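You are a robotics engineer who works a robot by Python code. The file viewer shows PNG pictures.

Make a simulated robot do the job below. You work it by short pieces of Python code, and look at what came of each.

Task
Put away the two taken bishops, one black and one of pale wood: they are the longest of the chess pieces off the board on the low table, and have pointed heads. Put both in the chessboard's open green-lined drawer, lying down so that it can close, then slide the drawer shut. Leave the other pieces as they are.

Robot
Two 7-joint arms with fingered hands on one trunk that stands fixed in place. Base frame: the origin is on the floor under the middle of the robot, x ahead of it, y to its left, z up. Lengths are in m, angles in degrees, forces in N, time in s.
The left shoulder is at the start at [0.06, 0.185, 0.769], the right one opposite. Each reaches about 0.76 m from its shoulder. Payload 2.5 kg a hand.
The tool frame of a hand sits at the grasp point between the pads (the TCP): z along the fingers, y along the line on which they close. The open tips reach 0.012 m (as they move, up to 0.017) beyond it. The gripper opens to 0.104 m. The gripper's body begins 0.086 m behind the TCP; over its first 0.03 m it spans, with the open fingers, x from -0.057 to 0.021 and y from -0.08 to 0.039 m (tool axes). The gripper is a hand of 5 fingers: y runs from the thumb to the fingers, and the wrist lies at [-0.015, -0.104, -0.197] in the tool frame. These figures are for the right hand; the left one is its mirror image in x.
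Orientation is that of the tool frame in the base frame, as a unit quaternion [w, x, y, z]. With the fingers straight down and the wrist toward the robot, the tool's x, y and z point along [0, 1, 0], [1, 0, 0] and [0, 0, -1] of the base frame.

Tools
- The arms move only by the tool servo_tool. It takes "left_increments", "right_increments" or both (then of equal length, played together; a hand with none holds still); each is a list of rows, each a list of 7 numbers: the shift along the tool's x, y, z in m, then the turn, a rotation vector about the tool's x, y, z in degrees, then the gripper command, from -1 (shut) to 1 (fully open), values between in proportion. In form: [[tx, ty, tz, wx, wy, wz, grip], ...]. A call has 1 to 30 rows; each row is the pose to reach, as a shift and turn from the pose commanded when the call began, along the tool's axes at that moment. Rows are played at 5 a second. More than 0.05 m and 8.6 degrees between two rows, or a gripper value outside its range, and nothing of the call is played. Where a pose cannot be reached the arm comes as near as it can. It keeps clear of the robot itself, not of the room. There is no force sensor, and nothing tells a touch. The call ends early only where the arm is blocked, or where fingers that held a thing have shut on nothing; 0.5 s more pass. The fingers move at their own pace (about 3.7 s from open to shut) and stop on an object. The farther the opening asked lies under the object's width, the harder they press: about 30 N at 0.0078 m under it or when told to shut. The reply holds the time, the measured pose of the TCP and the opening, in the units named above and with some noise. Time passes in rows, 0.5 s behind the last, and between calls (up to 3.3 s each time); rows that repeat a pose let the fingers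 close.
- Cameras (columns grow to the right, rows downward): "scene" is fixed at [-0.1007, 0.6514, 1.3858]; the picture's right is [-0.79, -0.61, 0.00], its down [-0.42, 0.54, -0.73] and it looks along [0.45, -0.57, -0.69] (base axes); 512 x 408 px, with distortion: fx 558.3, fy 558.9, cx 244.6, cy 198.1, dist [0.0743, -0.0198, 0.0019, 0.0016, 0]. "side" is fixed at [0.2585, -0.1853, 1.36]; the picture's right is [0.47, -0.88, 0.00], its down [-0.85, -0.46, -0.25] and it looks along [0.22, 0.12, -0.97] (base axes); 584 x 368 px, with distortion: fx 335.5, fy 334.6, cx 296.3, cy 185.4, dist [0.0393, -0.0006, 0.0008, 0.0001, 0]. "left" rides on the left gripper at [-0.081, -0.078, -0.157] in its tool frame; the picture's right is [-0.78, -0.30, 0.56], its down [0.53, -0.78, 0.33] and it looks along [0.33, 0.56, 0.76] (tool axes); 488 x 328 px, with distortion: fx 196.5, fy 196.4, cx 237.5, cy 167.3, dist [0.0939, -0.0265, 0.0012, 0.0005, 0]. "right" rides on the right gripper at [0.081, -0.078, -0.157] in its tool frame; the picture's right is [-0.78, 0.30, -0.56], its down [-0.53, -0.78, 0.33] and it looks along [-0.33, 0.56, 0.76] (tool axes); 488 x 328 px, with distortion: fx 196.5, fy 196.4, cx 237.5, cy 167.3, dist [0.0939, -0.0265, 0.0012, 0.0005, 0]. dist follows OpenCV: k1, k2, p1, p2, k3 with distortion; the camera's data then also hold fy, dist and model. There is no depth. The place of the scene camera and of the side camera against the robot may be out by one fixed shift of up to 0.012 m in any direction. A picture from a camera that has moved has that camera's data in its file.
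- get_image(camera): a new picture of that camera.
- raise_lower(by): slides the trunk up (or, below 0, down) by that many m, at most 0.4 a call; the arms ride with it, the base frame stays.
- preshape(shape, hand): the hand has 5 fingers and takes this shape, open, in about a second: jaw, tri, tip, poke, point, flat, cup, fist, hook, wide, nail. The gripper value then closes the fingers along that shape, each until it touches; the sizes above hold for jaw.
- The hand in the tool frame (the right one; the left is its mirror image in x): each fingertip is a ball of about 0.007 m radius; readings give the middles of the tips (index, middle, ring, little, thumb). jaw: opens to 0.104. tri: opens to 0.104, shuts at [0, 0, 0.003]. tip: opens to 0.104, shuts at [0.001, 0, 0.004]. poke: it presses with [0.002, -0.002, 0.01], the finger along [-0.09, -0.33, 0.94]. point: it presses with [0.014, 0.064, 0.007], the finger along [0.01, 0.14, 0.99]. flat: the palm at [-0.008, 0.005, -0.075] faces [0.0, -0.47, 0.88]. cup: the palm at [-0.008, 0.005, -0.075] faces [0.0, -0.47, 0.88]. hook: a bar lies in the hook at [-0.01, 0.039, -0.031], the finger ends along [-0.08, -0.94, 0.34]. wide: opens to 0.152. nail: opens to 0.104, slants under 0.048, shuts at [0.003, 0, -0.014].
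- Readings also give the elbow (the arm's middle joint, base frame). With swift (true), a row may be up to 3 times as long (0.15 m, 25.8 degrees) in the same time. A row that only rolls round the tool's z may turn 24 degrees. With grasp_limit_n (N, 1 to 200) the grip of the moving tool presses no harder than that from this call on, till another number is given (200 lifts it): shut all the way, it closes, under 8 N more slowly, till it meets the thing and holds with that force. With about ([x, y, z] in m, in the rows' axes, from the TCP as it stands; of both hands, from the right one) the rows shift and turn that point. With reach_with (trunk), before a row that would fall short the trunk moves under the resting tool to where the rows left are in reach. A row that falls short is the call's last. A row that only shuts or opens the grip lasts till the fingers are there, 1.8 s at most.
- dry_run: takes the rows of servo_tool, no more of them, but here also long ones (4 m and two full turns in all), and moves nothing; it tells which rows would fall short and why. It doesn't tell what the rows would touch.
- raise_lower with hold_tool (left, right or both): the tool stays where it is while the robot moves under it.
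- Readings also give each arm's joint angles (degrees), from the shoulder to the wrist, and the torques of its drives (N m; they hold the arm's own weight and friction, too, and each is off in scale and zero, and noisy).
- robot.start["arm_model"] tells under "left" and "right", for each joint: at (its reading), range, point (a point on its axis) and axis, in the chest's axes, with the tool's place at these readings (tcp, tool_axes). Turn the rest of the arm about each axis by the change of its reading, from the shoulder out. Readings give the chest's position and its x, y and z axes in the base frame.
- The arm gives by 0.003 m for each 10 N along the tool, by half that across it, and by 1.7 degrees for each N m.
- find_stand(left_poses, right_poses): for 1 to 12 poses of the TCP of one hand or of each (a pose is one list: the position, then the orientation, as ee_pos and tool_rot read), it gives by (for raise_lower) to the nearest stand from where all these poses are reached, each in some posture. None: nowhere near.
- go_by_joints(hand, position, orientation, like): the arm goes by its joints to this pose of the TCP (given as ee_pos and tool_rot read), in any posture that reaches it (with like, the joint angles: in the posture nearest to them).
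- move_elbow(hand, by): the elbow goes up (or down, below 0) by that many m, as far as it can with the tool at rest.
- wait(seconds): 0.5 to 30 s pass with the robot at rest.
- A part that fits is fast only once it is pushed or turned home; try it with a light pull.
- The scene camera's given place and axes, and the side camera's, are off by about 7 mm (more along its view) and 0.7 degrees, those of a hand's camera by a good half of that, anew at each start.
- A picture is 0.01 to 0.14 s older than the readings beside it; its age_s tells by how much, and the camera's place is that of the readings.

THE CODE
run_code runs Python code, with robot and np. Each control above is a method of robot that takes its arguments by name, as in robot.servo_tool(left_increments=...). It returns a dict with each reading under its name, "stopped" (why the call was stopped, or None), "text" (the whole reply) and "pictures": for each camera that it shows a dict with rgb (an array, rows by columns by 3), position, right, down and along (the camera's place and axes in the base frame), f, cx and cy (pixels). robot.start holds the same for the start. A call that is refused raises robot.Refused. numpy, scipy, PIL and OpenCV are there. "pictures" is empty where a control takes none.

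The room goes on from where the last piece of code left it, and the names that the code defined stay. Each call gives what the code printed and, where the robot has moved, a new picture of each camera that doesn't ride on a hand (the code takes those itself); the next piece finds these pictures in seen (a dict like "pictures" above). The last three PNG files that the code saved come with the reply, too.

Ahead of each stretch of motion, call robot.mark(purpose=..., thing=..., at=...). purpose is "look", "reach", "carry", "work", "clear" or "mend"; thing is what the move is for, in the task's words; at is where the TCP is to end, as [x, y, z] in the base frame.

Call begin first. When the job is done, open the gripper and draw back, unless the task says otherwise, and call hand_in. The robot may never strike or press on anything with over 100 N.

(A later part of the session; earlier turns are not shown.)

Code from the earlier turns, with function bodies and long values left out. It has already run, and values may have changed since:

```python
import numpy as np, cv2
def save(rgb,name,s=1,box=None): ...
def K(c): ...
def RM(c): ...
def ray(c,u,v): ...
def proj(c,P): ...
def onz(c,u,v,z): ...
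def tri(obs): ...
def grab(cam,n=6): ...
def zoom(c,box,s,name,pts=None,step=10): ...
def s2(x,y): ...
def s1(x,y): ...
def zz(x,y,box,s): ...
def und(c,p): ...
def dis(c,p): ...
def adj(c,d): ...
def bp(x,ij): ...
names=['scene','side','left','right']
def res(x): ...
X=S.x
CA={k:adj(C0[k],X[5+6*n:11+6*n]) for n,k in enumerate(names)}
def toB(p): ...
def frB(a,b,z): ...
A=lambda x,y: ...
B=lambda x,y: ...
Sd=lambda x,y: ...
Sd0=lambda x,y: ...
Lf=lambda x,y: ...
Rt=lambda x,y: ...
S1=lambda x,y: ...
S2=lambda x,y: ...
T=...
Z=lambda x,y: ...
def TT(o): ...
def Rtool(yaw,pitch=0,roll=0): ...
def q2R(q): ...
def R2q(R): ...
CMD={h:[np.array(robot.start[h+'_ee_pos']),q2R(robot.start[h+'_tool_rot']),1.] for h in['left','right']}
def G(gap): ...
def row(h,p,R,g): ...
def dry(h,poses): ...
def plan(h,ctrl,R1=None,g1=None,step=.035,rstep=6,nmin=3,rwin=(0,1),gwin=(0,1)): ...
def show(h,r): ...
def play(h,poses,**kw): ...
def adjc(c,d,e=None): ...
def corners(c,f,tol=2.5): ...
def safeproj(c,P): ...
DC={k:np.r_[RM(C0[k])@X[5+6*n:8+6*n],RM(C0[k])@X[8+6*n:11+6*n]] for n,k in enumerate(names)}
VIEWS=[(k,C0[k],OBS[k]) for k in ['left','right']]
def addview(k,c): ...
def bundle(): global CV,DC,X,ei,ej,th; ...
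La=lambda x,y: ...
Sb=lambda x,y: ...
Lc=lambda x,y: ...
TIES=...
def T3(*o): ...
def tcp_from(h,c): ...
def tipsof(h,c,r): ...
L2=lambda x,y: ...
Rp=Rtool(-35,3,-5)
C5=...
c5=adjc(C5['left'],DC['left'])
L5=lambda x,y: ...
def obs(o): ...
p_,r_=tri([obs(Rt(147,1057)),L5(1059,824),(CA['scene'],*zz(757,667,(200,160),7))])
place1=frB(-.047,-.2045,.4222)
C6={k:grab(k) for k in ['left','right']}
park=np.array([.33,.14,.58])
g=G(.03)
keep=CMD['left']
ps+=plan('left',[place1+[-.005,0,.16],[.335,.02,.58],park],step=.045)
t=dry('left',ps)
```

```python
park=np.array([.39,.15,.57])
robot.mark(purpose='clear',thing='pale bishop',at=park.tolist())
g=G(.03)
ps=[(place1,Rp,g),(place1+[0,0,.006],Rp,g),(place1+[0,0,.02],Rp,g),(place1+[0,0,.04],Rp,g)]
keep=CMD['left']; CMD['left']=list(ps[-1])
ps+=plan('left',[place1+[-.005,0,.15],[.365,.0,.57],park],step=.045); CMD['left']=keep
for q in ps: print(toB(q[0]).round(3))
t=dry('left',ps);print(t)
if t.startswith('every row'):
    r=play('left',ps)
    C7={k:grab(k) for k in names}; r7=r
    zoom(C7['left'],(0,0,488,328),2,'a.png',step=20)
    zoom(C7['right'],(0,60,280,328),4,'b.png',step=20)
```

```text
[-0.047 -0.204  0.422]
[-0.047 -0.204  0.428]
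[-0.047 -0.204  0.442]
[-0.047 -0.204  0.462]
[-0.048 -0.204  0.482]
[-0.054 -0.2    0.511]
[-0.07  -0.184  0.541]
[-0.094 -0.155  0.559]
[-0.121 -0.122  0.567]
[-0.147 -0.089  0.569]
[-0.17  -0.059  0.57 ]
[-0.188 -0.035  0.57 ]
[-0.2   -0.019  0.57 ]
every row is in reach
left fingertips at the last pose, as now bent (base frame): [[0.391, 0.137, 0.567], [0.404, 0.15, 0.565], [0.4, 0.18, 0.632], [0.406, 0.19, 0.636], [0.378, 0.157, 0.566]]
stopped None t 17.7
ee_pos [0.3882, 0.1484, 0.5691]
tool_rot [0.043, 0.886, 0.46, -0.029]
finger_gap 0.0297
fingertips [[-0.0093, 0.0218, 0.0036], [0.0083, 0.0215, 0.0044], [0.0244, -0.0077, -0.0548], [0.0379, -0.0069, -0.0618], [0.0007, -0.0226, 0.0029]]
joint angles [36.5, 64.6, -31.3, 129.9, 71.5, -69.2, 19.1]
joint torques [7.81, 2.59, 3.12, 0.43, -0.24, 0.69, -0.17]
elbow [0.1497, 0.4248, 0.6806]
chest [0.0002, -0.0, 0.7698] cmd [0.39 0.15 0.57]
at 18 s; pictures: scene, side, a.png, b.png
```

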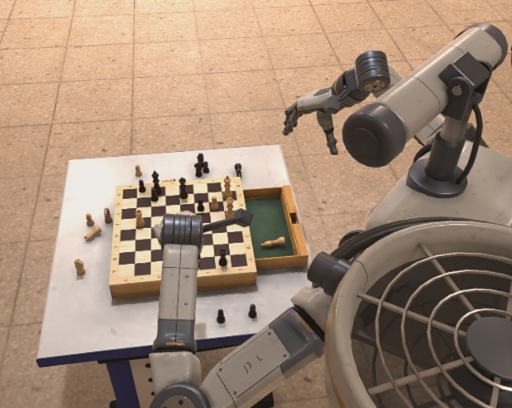

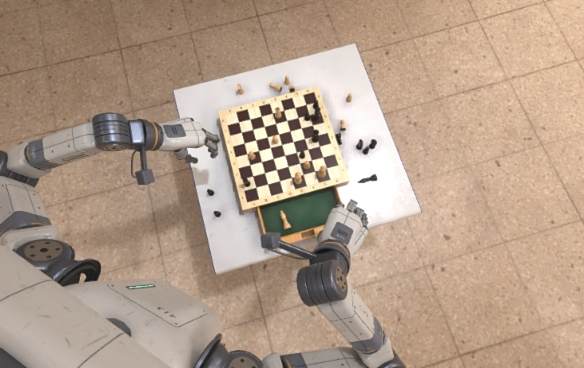

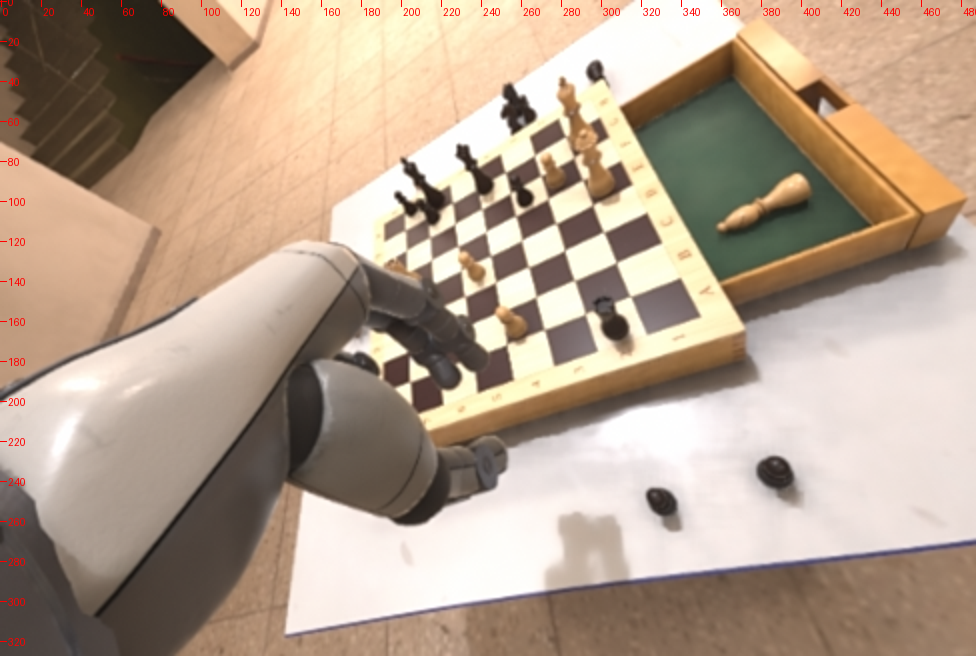

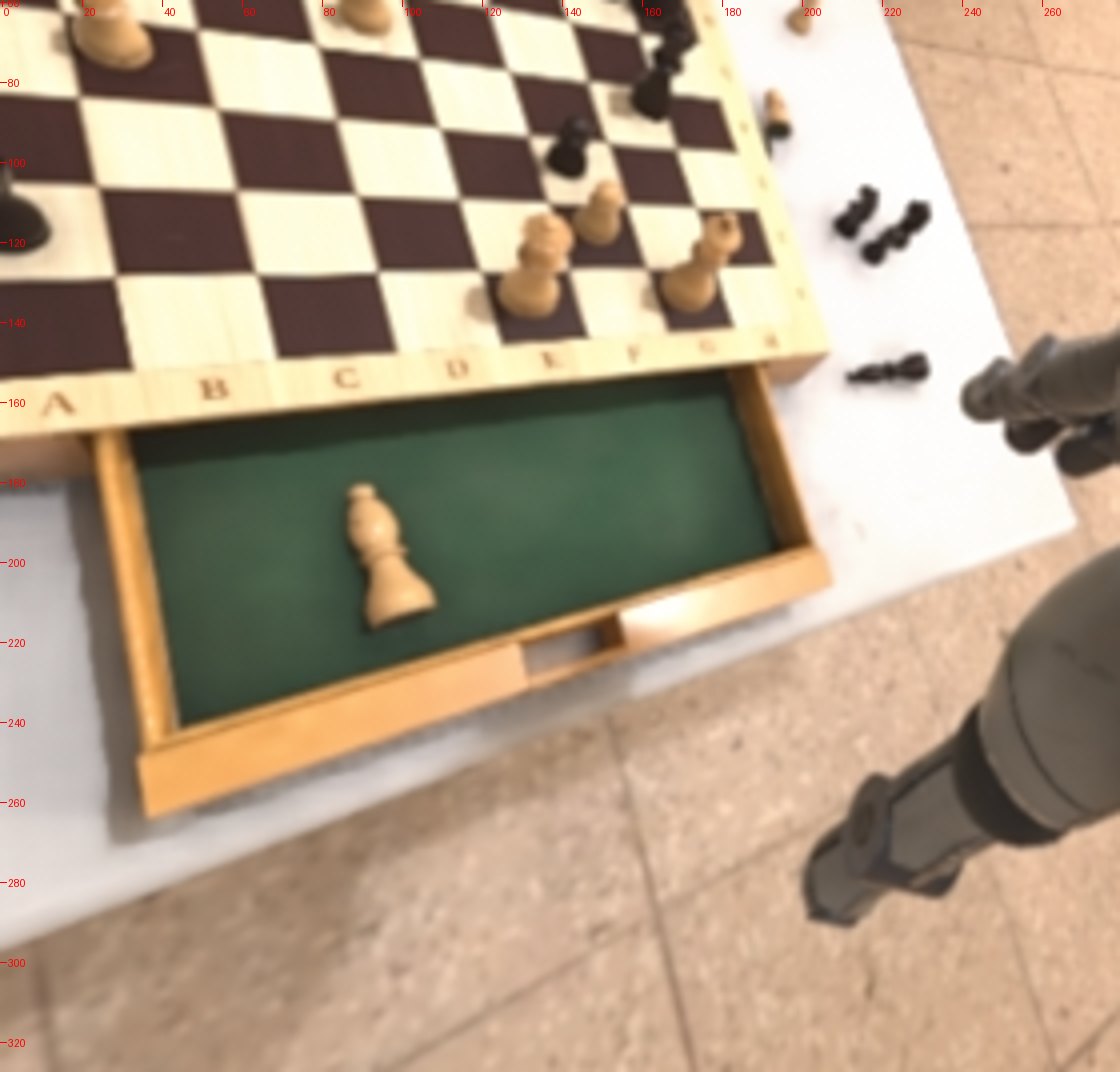

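```python
kb=np.array([.5977,-.2608,.411]);kt=np.array([.5595,-.2205,.408])
gk=kb+(kt-kb)*.026/.0555; gk[2]=.4135
Rk=Rtool(42,0,0); place2=frB(.04,-.203,.422); Rq=Rtool(-27,0,0)
ps=plan('right',[[gk[0]-.02,gk[1],.60],gk+[0,0,.06]],Rk,G(.031),step=.035)
t=dry('right',ps+[(gk,Rk,0),(gk+[0,0,.06],Rk,0),(place2+[0,0,.07],Rq,0),(place2,Rq,0),(place2+[0,0,.06],Rq,0),(frB(.02,-.305,.48),Rtool(20,15),0),(frB(.0,-.305,.428),Rtool(40,30),0),(frB(.0,-.18,.428),Rtool(40,30),0)]);print(t)
if t.startswith('every row'):
    robot.mark(purpose='reach',thing='black bishop',at=gk.tolist())
    r=robot.preshape(shape='tri',hand='right')
    r=play('right',ps)
    C8={k:grab(k) for k in names}; r8=r
    addview('right',C8['right']); addview('left',C8['left']); bundle(); cr=CV[-2]
    t8=tipsof('right',C8['right'],r8)
    zoom(C8['right'],(0,0,488,328),2,'a.png',step=20)
    zoom(C8['right'],(160,130,290,260),8,'b.png',proj(cr,np.vstack([t8,kb,kt])))
    zoom(C8['scene'],(200,100,290,190),10,'c.png',proj(CA['scene'],np.vstack([t8,kb,kt])))
```

```text
every row is in reach
right fingertips at the last pose, as now bent (base frame): [[0.45, -0.068, 0.454], [0.462, -0.08, 0.454], [0.472, -0.095, 0.457], [0.473, -0.113, 0.473], [0.376, -0.138, 0.397]]
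stopped None t 21.3
ee_pos [0.5791, -0.2432, 0.4751]
tool_rot [0.0, 0.405, 0.914, -0.002]
finger_gap 0.037
fingertips [[0.0082, 0.0298, 0.004], [-0.0086, 0.0229, 0.0038], [-0.0249, -0.0071, -0.0546], [-0.0373, -0.008, -0.0624], [-0.0001, -0.0238, 0.003]]
joint angles [52.3, 33.9, -30.5, 58.4, 67.9, -70.7, -40.3]
joint torques [10.27, 2.16, 3.04, 2.95, 0.59, 0.44, -0.09]
elbow [0.2494, -0.3319, 0.6437]
chest [0.0002, -0.0, 0.7698] cmd [ 0.5798 -0.2419  0.4735]
right 2 [-1.0303046  -2.80653666]
left 14 [ 0.79349934 -0.6811573 ]
[0.5447 0.0206 0.447  0.7745 0.0341] 44.376404373157754 52.80426716055444 [0.001  0.0006 0.0012 0.0023 0.0001]
scene [0.0131 0.0059 0.0107] [-0.14  0.52 -0.07]
side [-0.0012  0.0058  0.0077] [-0.03 -0.12 -0.21]
left [0.0033 0.0036 0.0099] [0.02 0.14 0.05]
right [ 0.0021 -0.0029 -0.0001] [ 0.18 -0.16 -0.08]
at 21 s; pictures: scene, side, a.png, b.png, c.png
```

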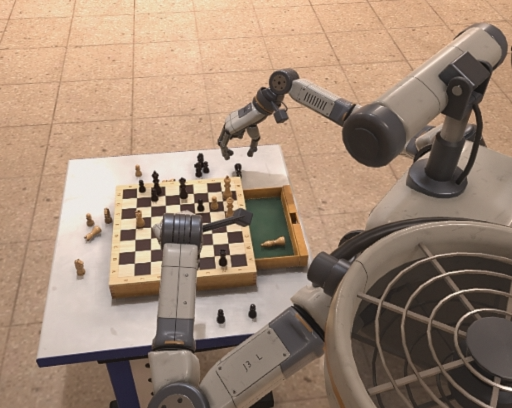

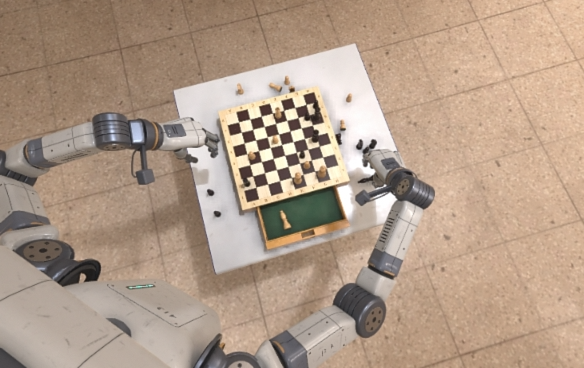

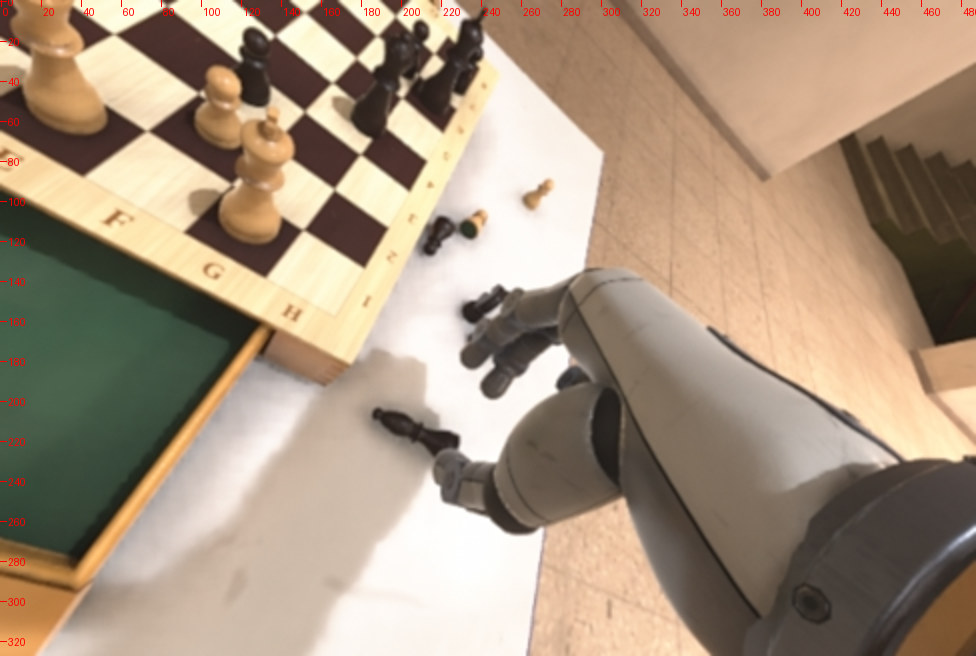

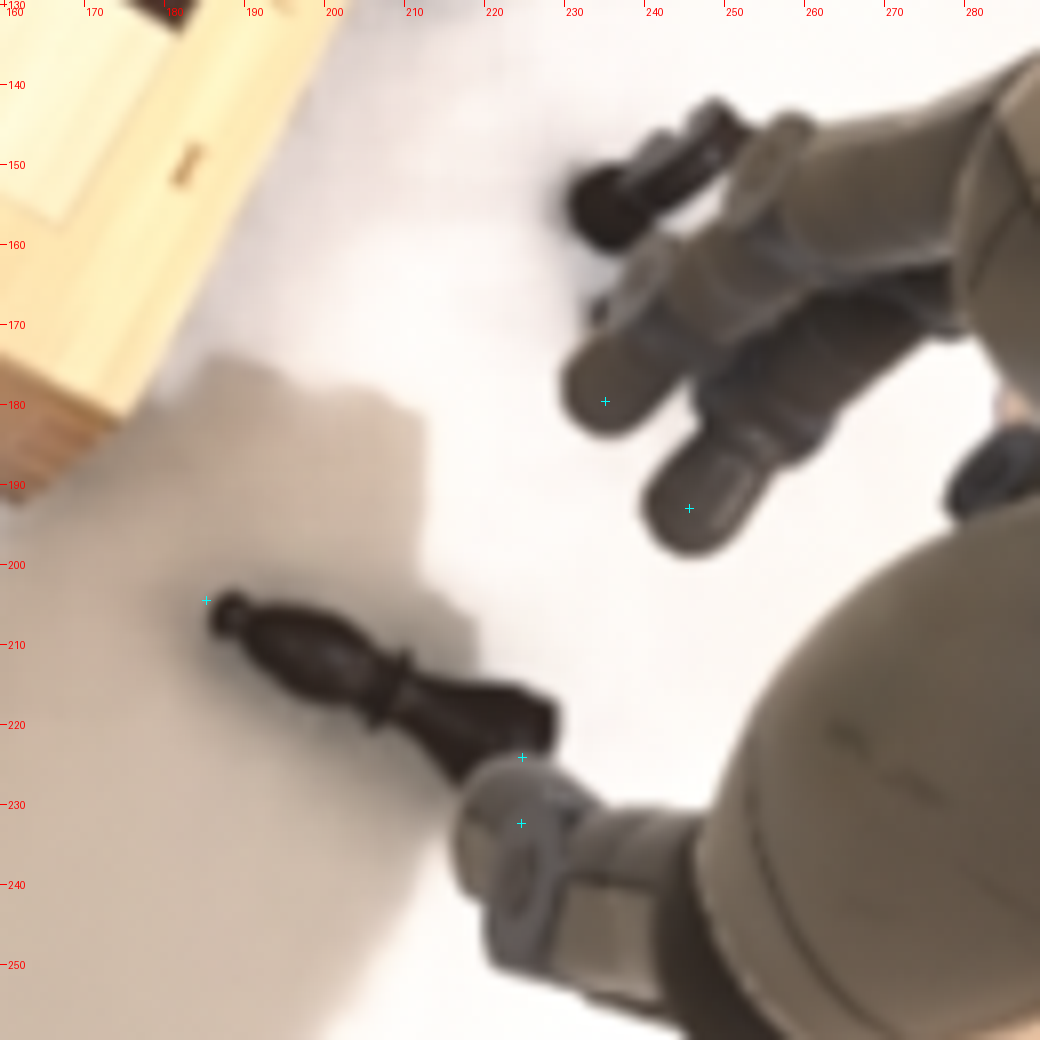

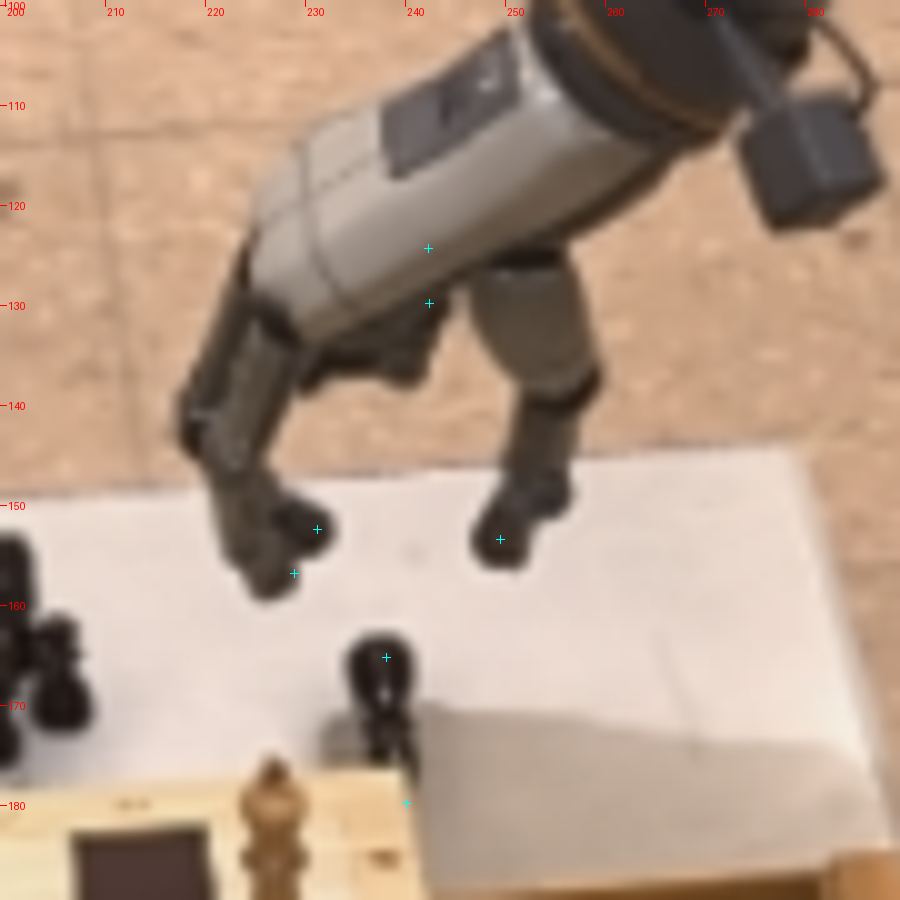

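```python
R8=lambda x,y: zz(x,y,(160,130),8)
TIES+=[('right',C8['right'],t8[1],R8(693,505),.7),('scene',C8['scene'],t8[4],zz(501,540,(200,100),10),.5)]
o=list(VIEWS[-2][2]); g_=C8['right']['rgb'].mean(2).astype(np.float32)
for ij,uv in [((7,1),(304,228)),((7,2),(334,188)),((7,3),(361,153)),((5,1),(147,131))]:
    q=cv2.cornerSubPix(g_,np.array([[zz(*uv,(0,0),2)]],np.float32),(3,3),(-1,-1),(3,50,.001))[0,0]
    print(ij,q,proj(cr,bp(X,[ij])))
    if ij not in [a for a,b in o]: o.append((ij,q.astype(float)))
VIEWS[-2]=('right',C8['right'],o); bundle(); cr=CV[-2]
kt,r_=tri([obs(o) for o in T['black tip']]+[(cr,*R8(210,607))]);print(kt,r_)
kc,r_=tri([obs(Lf(1022,174)),obs(Rt(893,610)),(cr,*R8(390,690))]);print(kc,r_)
print(onz(cr,*R8(390,690),.409),onz(cr,*R8(210,607),.408),tcp_from('right',C8['right'])[0],X[-12:-9])
```

```text
(7, 1) [151.33124 114.59893] [[151.45838171 114.20970599]]
(7, 2) [166.80453   94.352715] [[166.88499453  94.15831635]]
(7, 3) [179.91986  76.86572] [[179.83996444  77.00917123]]
(5, 1) [73.20395 65.27358] [[74.38619287 65.19158661]]
[0.5448 0.0206 0.447  0.7745 0.0341] 44.37832869595291 55.31664503686066 [0.0008 0.0004 0.0011 0.0017 0.0001]
scene [0.013  0.0059 0.0114] [-0.14  0.52 -0.07]
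side [-0.0011  0.0057  0.0081] [-0.03 -0.12 -0.22]
left [0.0034 0.0035 0.0101] [0.02 0.14 0.05]
right [ 0.0018 -0.0031  0.0011] [ 0.19 -0.19 -0.02]
[ 0.56123831 -0.22008014  0.40631187] [0.0004, 0.0009, 0.0013, 0.0007]
[ 0.58106374 -0.24137787  0.4121616 ] [0.0005, 0.001, 0.0012]
[ 0.5813993  -0.24178324  0.409     ] [ 0.5598635 -0.2203749  0.408    ] [ 0.57703167 -0.2435727   0.47404764] [ 0.00037396  0.00124065 -0.0001217 ]
at 21 s; pictures: none, as the robot has not moved
```

```python
gk=np.array([.5825,-.2415,.4128]); Rk=Rtool(43,1,0)
robot.mark(purpose='reach',thing='black bishop',at=gk.tolist())
r=play('right',plan('right',[gk],Rk,step=.018))
C9={k:grab(k) for k in ['right','scene']}; r9=r
zoom(C9['right'],(170,140,300,260),8,'a.png')
zoom(C9['scene'],(200,120,290,200),10,'b.png')
```

```text
stopped None t 22.7
ee_pos [0.5822, -0.2414, 0.4112]
tool_rot [0.003, 0.399, 0.917, 0.007]
finger_gap 0.0311
fingertips [[0.0094, 0.022, 0.0043], [-0.0086, 0.0229, 0.0038], [-0.0249, -0.0071, -0.0546], [-0.0373, -0.008, -0.0624], [0.0006, -0.0231, 0.0032]]
joint angles [49.8, 29.2, -29.7, 46.8, 69.4, -63.1, -51.3]
joint torques [10.36, 2.8, 2.2, 3.43, 0.5, 0.33, -0.02]
elbow [0.2565, -0.3081, 0.6269]
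chest [0.0002, -0.0, 0.7699] cmd [ 0.5825 -0.2415  0.4128]
at 23 s; pictures: scene, side, a.png, b.png
```

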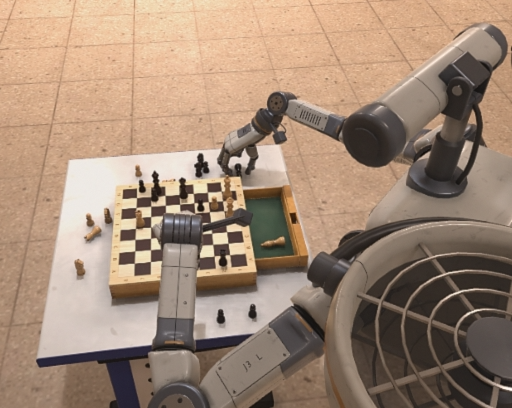

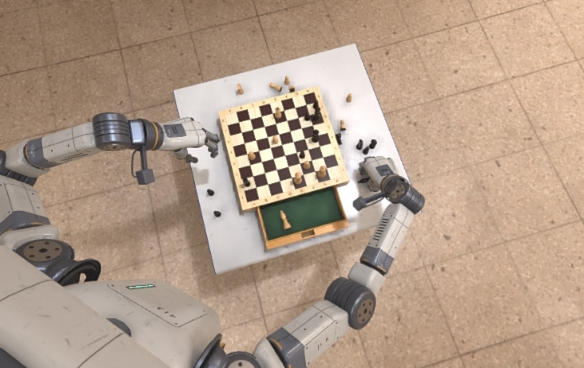

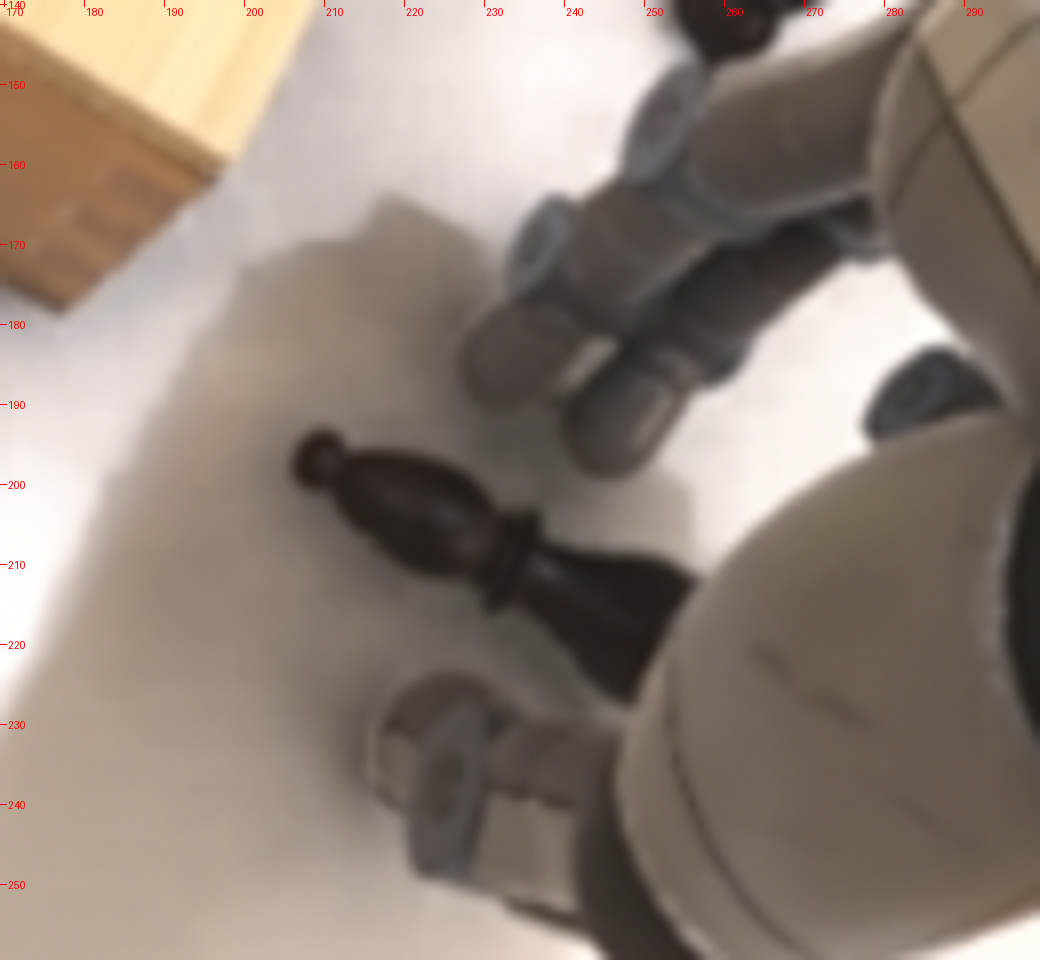

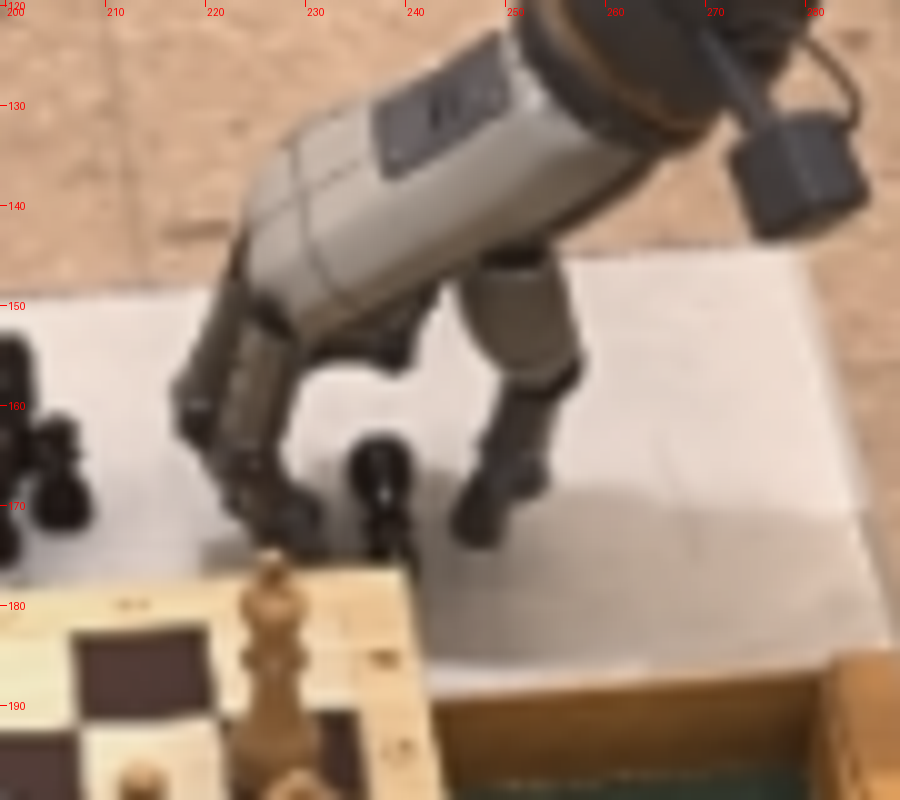

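```python
r=play('right',[(gk,Rk,-1.)]*2,grasp_limit_n=8)
Ca=grab('right'); zoom(Ca,(170,140,300,260),6,'a.png')
if .005<r['right_finger_gap']<.018:
    robot.mark(purpose='carry',thing='black bishop',at=place2.tolist())
    r=play('right',plan('right',[gk+[0,0,.04],gk+[-.008,-.004,.065]],step=.022))
    Cb=grab('right'); zoom(Cb,(170,140,300,260),6,'b.png')
    zoom(grab('scene'),(200,100,290,190),8,'c.png')
```

```text
stopped None t 24.6
ee_pos [0.5823, -0.2417, 0.4116]
tool_rot [0.003, 0.399, 0.917, 0.006]
finger_gap 0.0101
fingertips [[0.0089, 0.0097, 0.0036], [-0.0089, 0.0103, 0.0031], [-0.0239, -0.008, -0.0603], [-0.0347, -0.0081, -0.0673], [-0.0001, -0.0141, 0.0028]]
joint angles [49.8, 29.3, -29.7, 46.9, 69.3, -63.2, -51.2]
joint torques [9.93, 2.38, 2.31, 3.23, 0.6, 0.39, -0.07]
elbow [0.2565, -0.3081, 0.6269]
chest [0.0002, -0.0, 0.7698] cmd [ 0.5825 -0.2415  0.4128]
stopped None t 25.8
ee_pos [0.5747, -0.2464, 0.4778]
tool_rot [0.004, 0.399, 0.917, 0.006]
finger_gap 0.0101
fingertips [[0.0089, 0.0097, 0.0036], [-0.0089, 0.0103, 0.0031], [-0.0246, -0.0052, -0.0655], [-0.0371, -0.0065, -0.0718], [-0.0001, -0.0141, 0.0028]]
joint angles [51.0, 34.7, -28.7, 59.9, 68.8, -71.2, -41.5]
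joint torques [9.93, 2.6, 2.85, 2.67, 0.59, 0.44, -0.08]
elbow [0.2489, -0.3321, 0.6375]
chest [0.0002, -0.0, 0.7698] cmd [ 0.5745 -0.2455  0.4778]
at 26 s; pictures: scene, side, a.png, b.png, c.png
```

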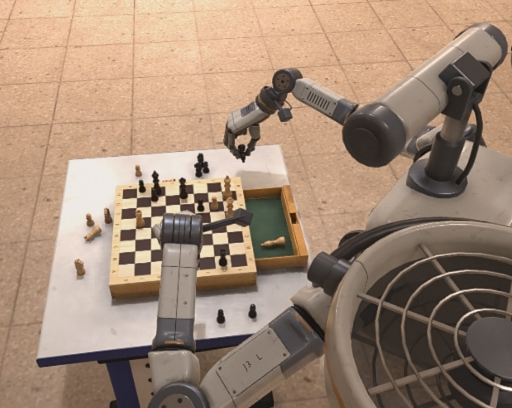

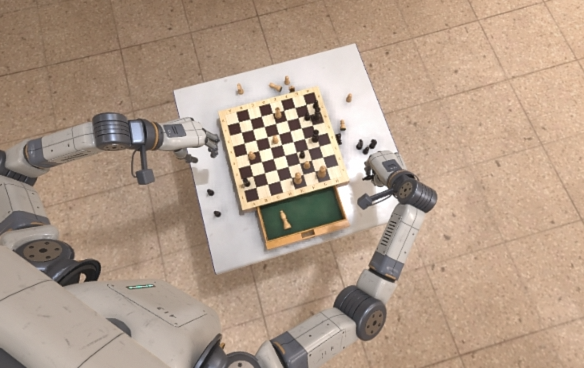

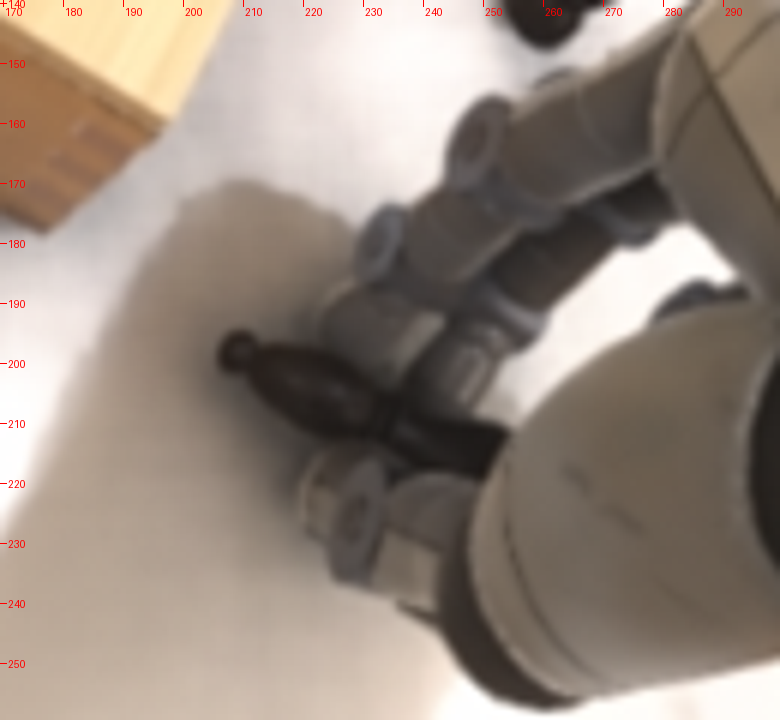

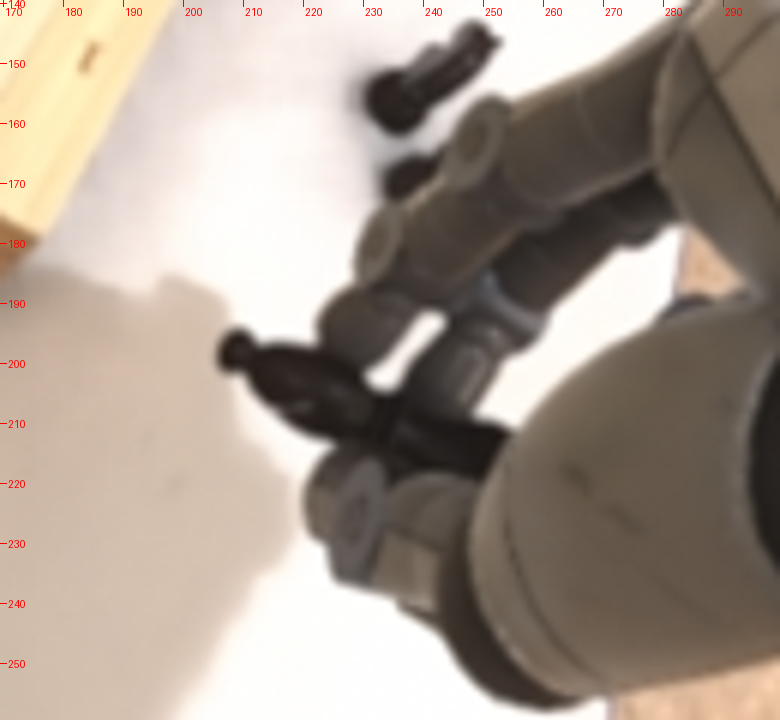

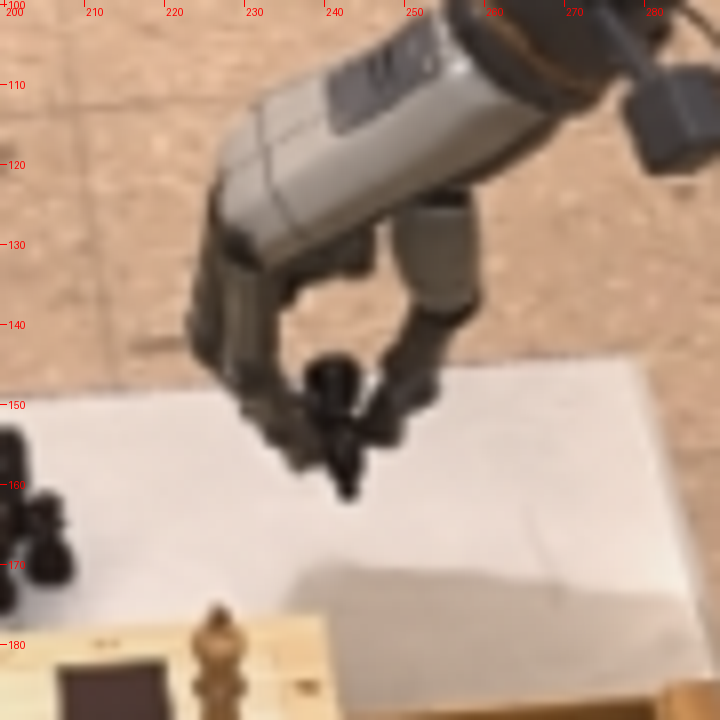

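```python
place2=frB(.038,-.2055,.4212); Rq=Rtool(-29,1,0)
robot.mark(purpose='carry',thing='black bishop',at=place2.tolist())
ps=plan('right',[frB(.19,-.215,.505),frB(.05,-.215,.52),place2+[0,0,.045]],Rq,step=.035,rstep=7.5,rwin=(0,.95))
for q in ps: print(toB(q[0]).round(3))
t=dry('right',ps);print(t)
if t.startswith('every row'):
    r=play('right',ps)
    Cc={k:grab(k) for k in ['left','right']}
    zoom(Cc['right'],(0,0,488,328),2,'a.png',step=20)
    zoom(Cc['left'],(248,0,488,180),4,'b.png',step=20)
    print(toB(r['right_ee_pos']))
```

```text
[ 0.208 -0.171  0.481]
[ 0.201 -0.178  0.486]
[ 0.191 -0.186  0.49 ]
[ 0.178 -0.193  0.495]
[ 0.162 -0.199  0.498]
[ 0.144 -0.204  0.501]
[ 0.126 -0.207  0.502]
[ 0.107 -0.209  0.502]
[ 0.089 -0.21   0.5  ]
[ 0.072 -0.21   0.496]
[ 0.057 -0.21   0.49 ]
[ 0.047 -0.208  0.482]
[ 0.04  -0.207  0.473]
[ 0.038 -0.205  0.466]
every row is in reach
right fingertips at the last pose, as now bent (base frame): [[0.438, -0.148, 0.462], [0.429, -0.164, 0.462], [0.407, -0.17, 0.532], [0.4, -0.18, 0.537], [0.413, -0.144, 0.463]]
stopped None t 29.0
ee_pos [0.4253, -0.1501, 0.4655]
tool_rot [0.009, 0.861, 0.508, 0.005]
finger_gap 0.0092
fingertips [[0.0089, 0.0097, 0.0036], [-0.0089, 0.0103, 0.0031], [-0.0254, -0.0039, -0.0652], [-0.0371, -0.0065, -0.0718], [-0.0001, -0.0141, 0.0028]]
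joint angles [25.4, 27.9, -40.9, 121.1, 2.0, -107.8, 68.8]
joint torques [5.61, 1.55, 2.26, 3.24, -0.56, 0.35, -0.04]
elbow [0.179, -0.299, 0.5556]
chest [-0.0002, -0.0002, 0.7707] cmd [ 0.4245 -0.1503  0.4662]
[ 0.03843363 -0.20476335  0.4655    ]
at 29 s; pictures: scene, side, a.png, b.png
```

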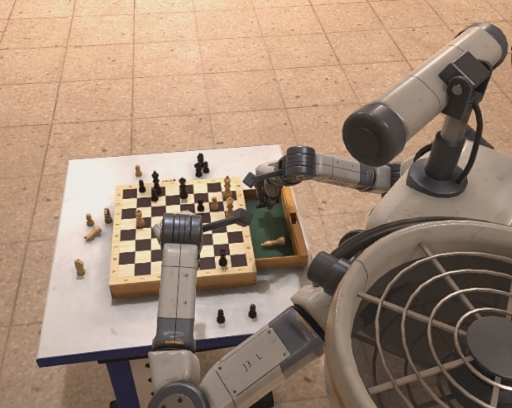

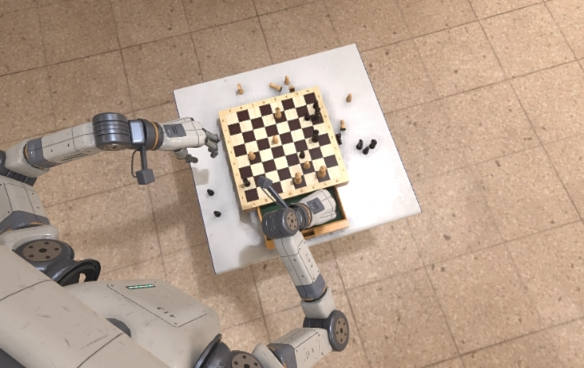

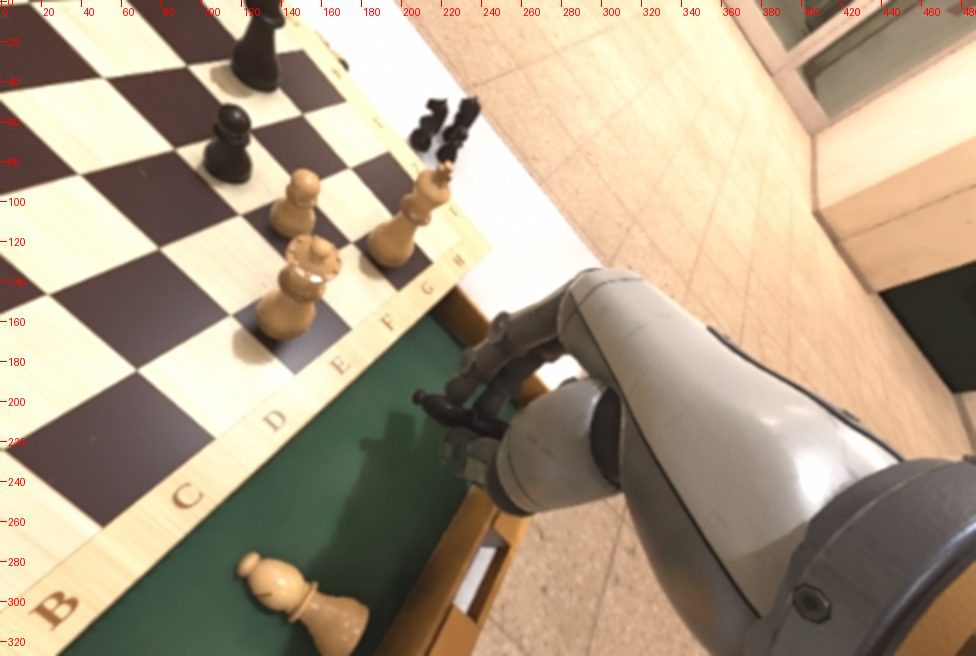

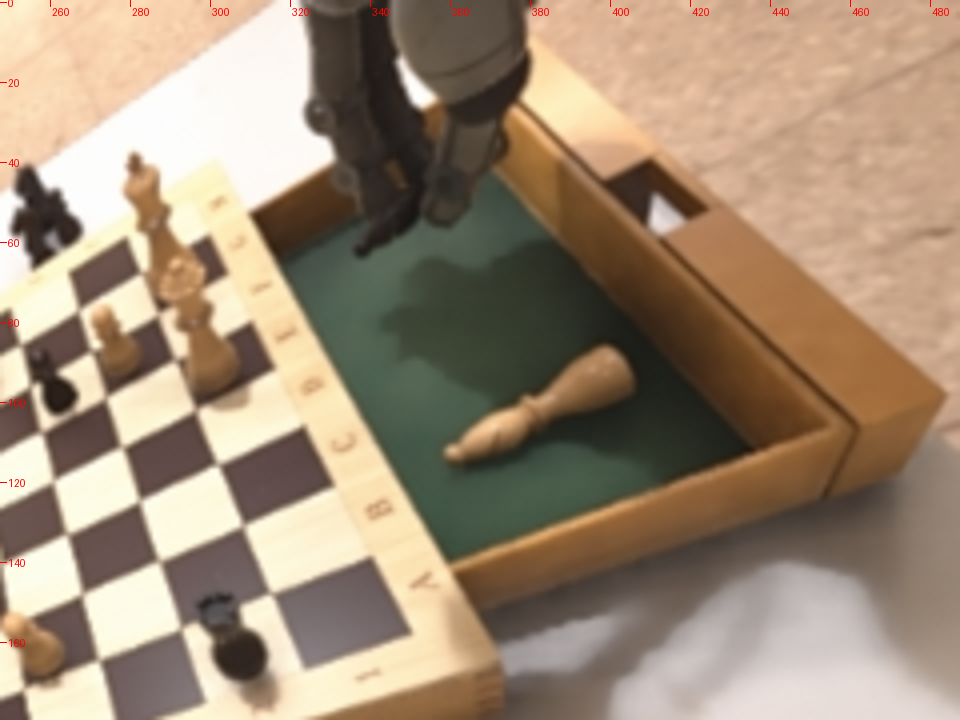

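```python
r=play('right',plan('right',[place2],step=.016))
Cd={k:grab(k) for k in ['left','right']}
zoom(Cd['right'],(110,110,300,290),5,'a.png',step=20)
zoom(Cd['left'],(248,0,488,180),4,'b.png',step=20)
print(toB(r['right_ee_pos']))
```

```text
stopped None t 30.1
ee_pos [0.4251, -0.151, 0.4213]
tool_rot [0.009, 0.861, 0.508, 0.005]
finger_gap 0.0092
fingertips [[0.0089, 0.0097, 0.0036], [-0.0089, 0.0103, 0.0031], [-0.0254, -0.0039, -0.0652], [-0.0371, -0.0065, -0.0718], [-0.0001, -0.0141, 0.0028]]
joint angles [21.3, 29.3, -43.7, 116.4, -0.7, -99.6, 72.2]
joint torques [4.8, 1.53, 1.99, 3.33, -0.39, 0.26, -0.05]
elbow [0.1643, -0.3042, 0.5469]
chest [0.0009, 0.0004, 0.7681] cmd [ 0.4245 -0.1503  0.4212]
[ 0.03893701 -0.20553576  0.4213    ]
at 30 s; pictures: scene, side, a.png, b.png
```

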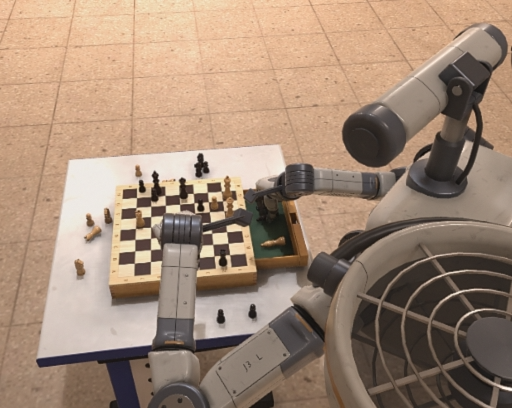

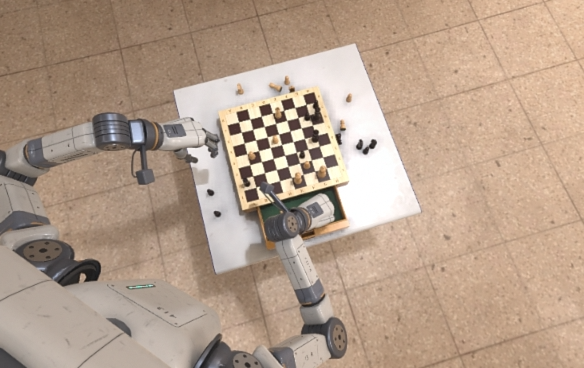

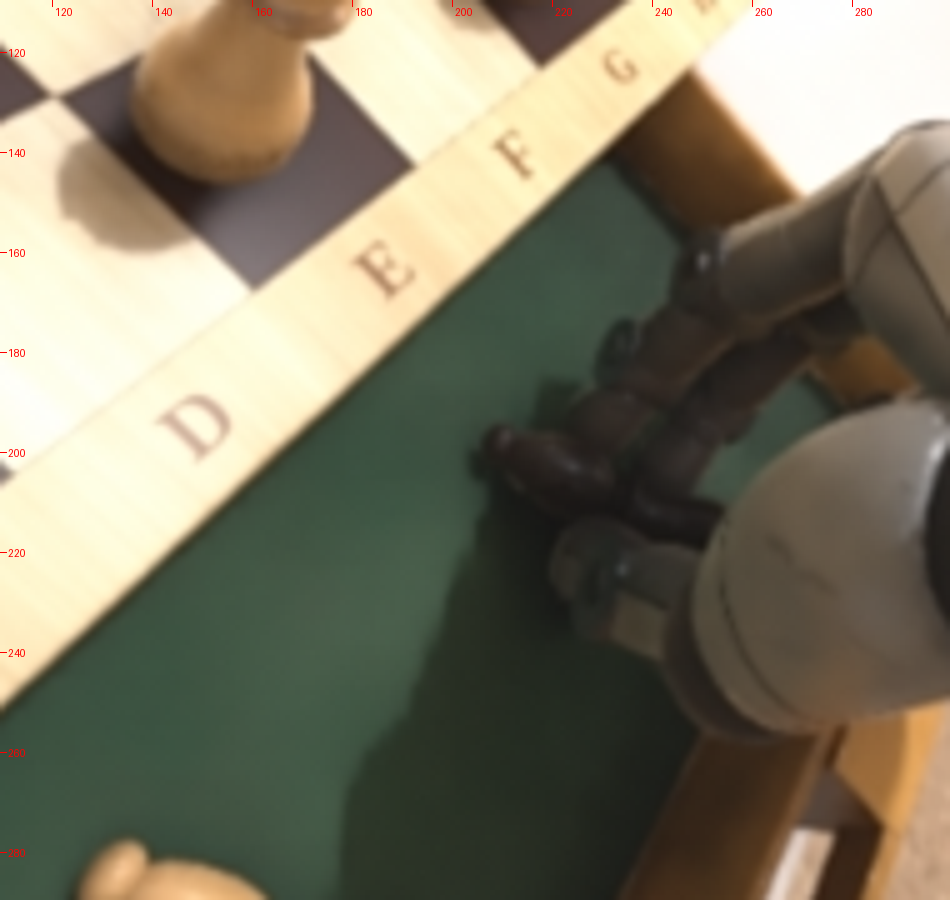

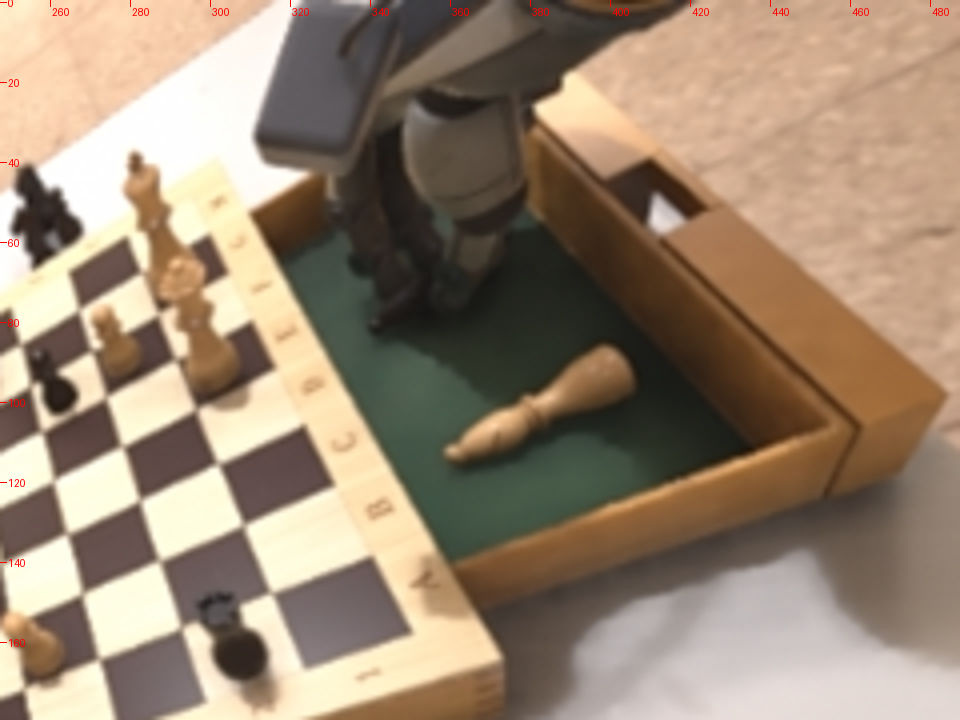

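```python
up=place2+[0,0,.042]
robot.mark(purpose='clear',thing='black bishop',at=up.tolist())
g=G(.03)
r=play('right',[(place2,Rq,g),(place2+[0,0,.006],Rq,g),(place2+[0,0,.02],Rq,g),(up,Rq,g)])
Ce={k:grab(k) for k in ['left','right']}
zoom(Ce['right'],(90,110,300,328),4,'a.png',step=20)
zoom(Ce['left'],(248,0,488,180),4,'b.png',step=20)
for yaw,pit in [(40,40),(30,40),(40,30),(25,35)]:
    Rs=Rtool(yaw,pit); pre=frB(.04,-.308,.426)
    ps=plan('right',[frB(.04,-.225,.505),frB(.04,-.335,.50),pre],Rs,-1.,step=.035,rstep=8,gwin=(.05,.6))
    print(yaw,pit,len(ps),dry('right',ps+[(frB(.04,-.19,.426),Rs,-1)]))
```

```text
stopped None t 32.2
ee_pos [0.4239, -0.1508, 0.465]
tool_rot [0.009, 0.861, 0.508, 0.004]
finger_gap 0.0306
fingertips [[0.0097, 0.0225, 0.0041], [-0.0094, 0.0236, 0.0045], [-0.0249, -0.0072, -0.0558], [-0.0357, -0.0082, -0.062], [-0.0004, -0.0221, 0.0029]]
joint angles [24.9, 28.5, -41.0, 121.9, 2.2, -107.9, 69.2]
joint torques [6.27, 0.79, 2.43, 3.04, -0.49, 0.2, -0.09]
elbow [0.1774, -0.3043, 0.5554]
chest [0.001, 0.0004, 0.7681] cmd [ 0.4245 -0.1503  0.4632]
40 40 13 every row is in reach
right fingertips at the last pose, as now bent (base frame): [[0.446, -0.122, 0.437], [0.458, -0.135, 0.437], [0.421, -0.187, 0.464], [0.425, -0.198, 0.468], [0.425, -0.151, 0.409]]
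30 40 12 every row is in reach
right fingertips at the last pose, as now bent (base frame): [[0.45, -0.124, 0.437], [0.459, -0.139, 0.437], [0.414, -0.184, 0.464], [0.415, -0.196, 0.468], [0.424, -0.149, 0.409]]
40 30 13 every row is in reach
right fingertips at the last pose, as now bent (base frame): [[0.448, -0.121, 0.433], [0.46, -0.134, 0.434], [0.427, -0.182, 0.471], [0.431, -0.193, 0.475], [0.423, -0.153, 0.412]]
25 35 11 every row is in reach
right fingertips at the last pose, as now bent (base frame): [[0.452, -0.125, 0.435], [0.46, -0.141, 0.436], [0.413, -0.18, 0.468], [0.414, -0.192, 0.472], [0.422, -0.149, 0.41]]
at 32 s; pictures: scene, side, a.png, b.png
```

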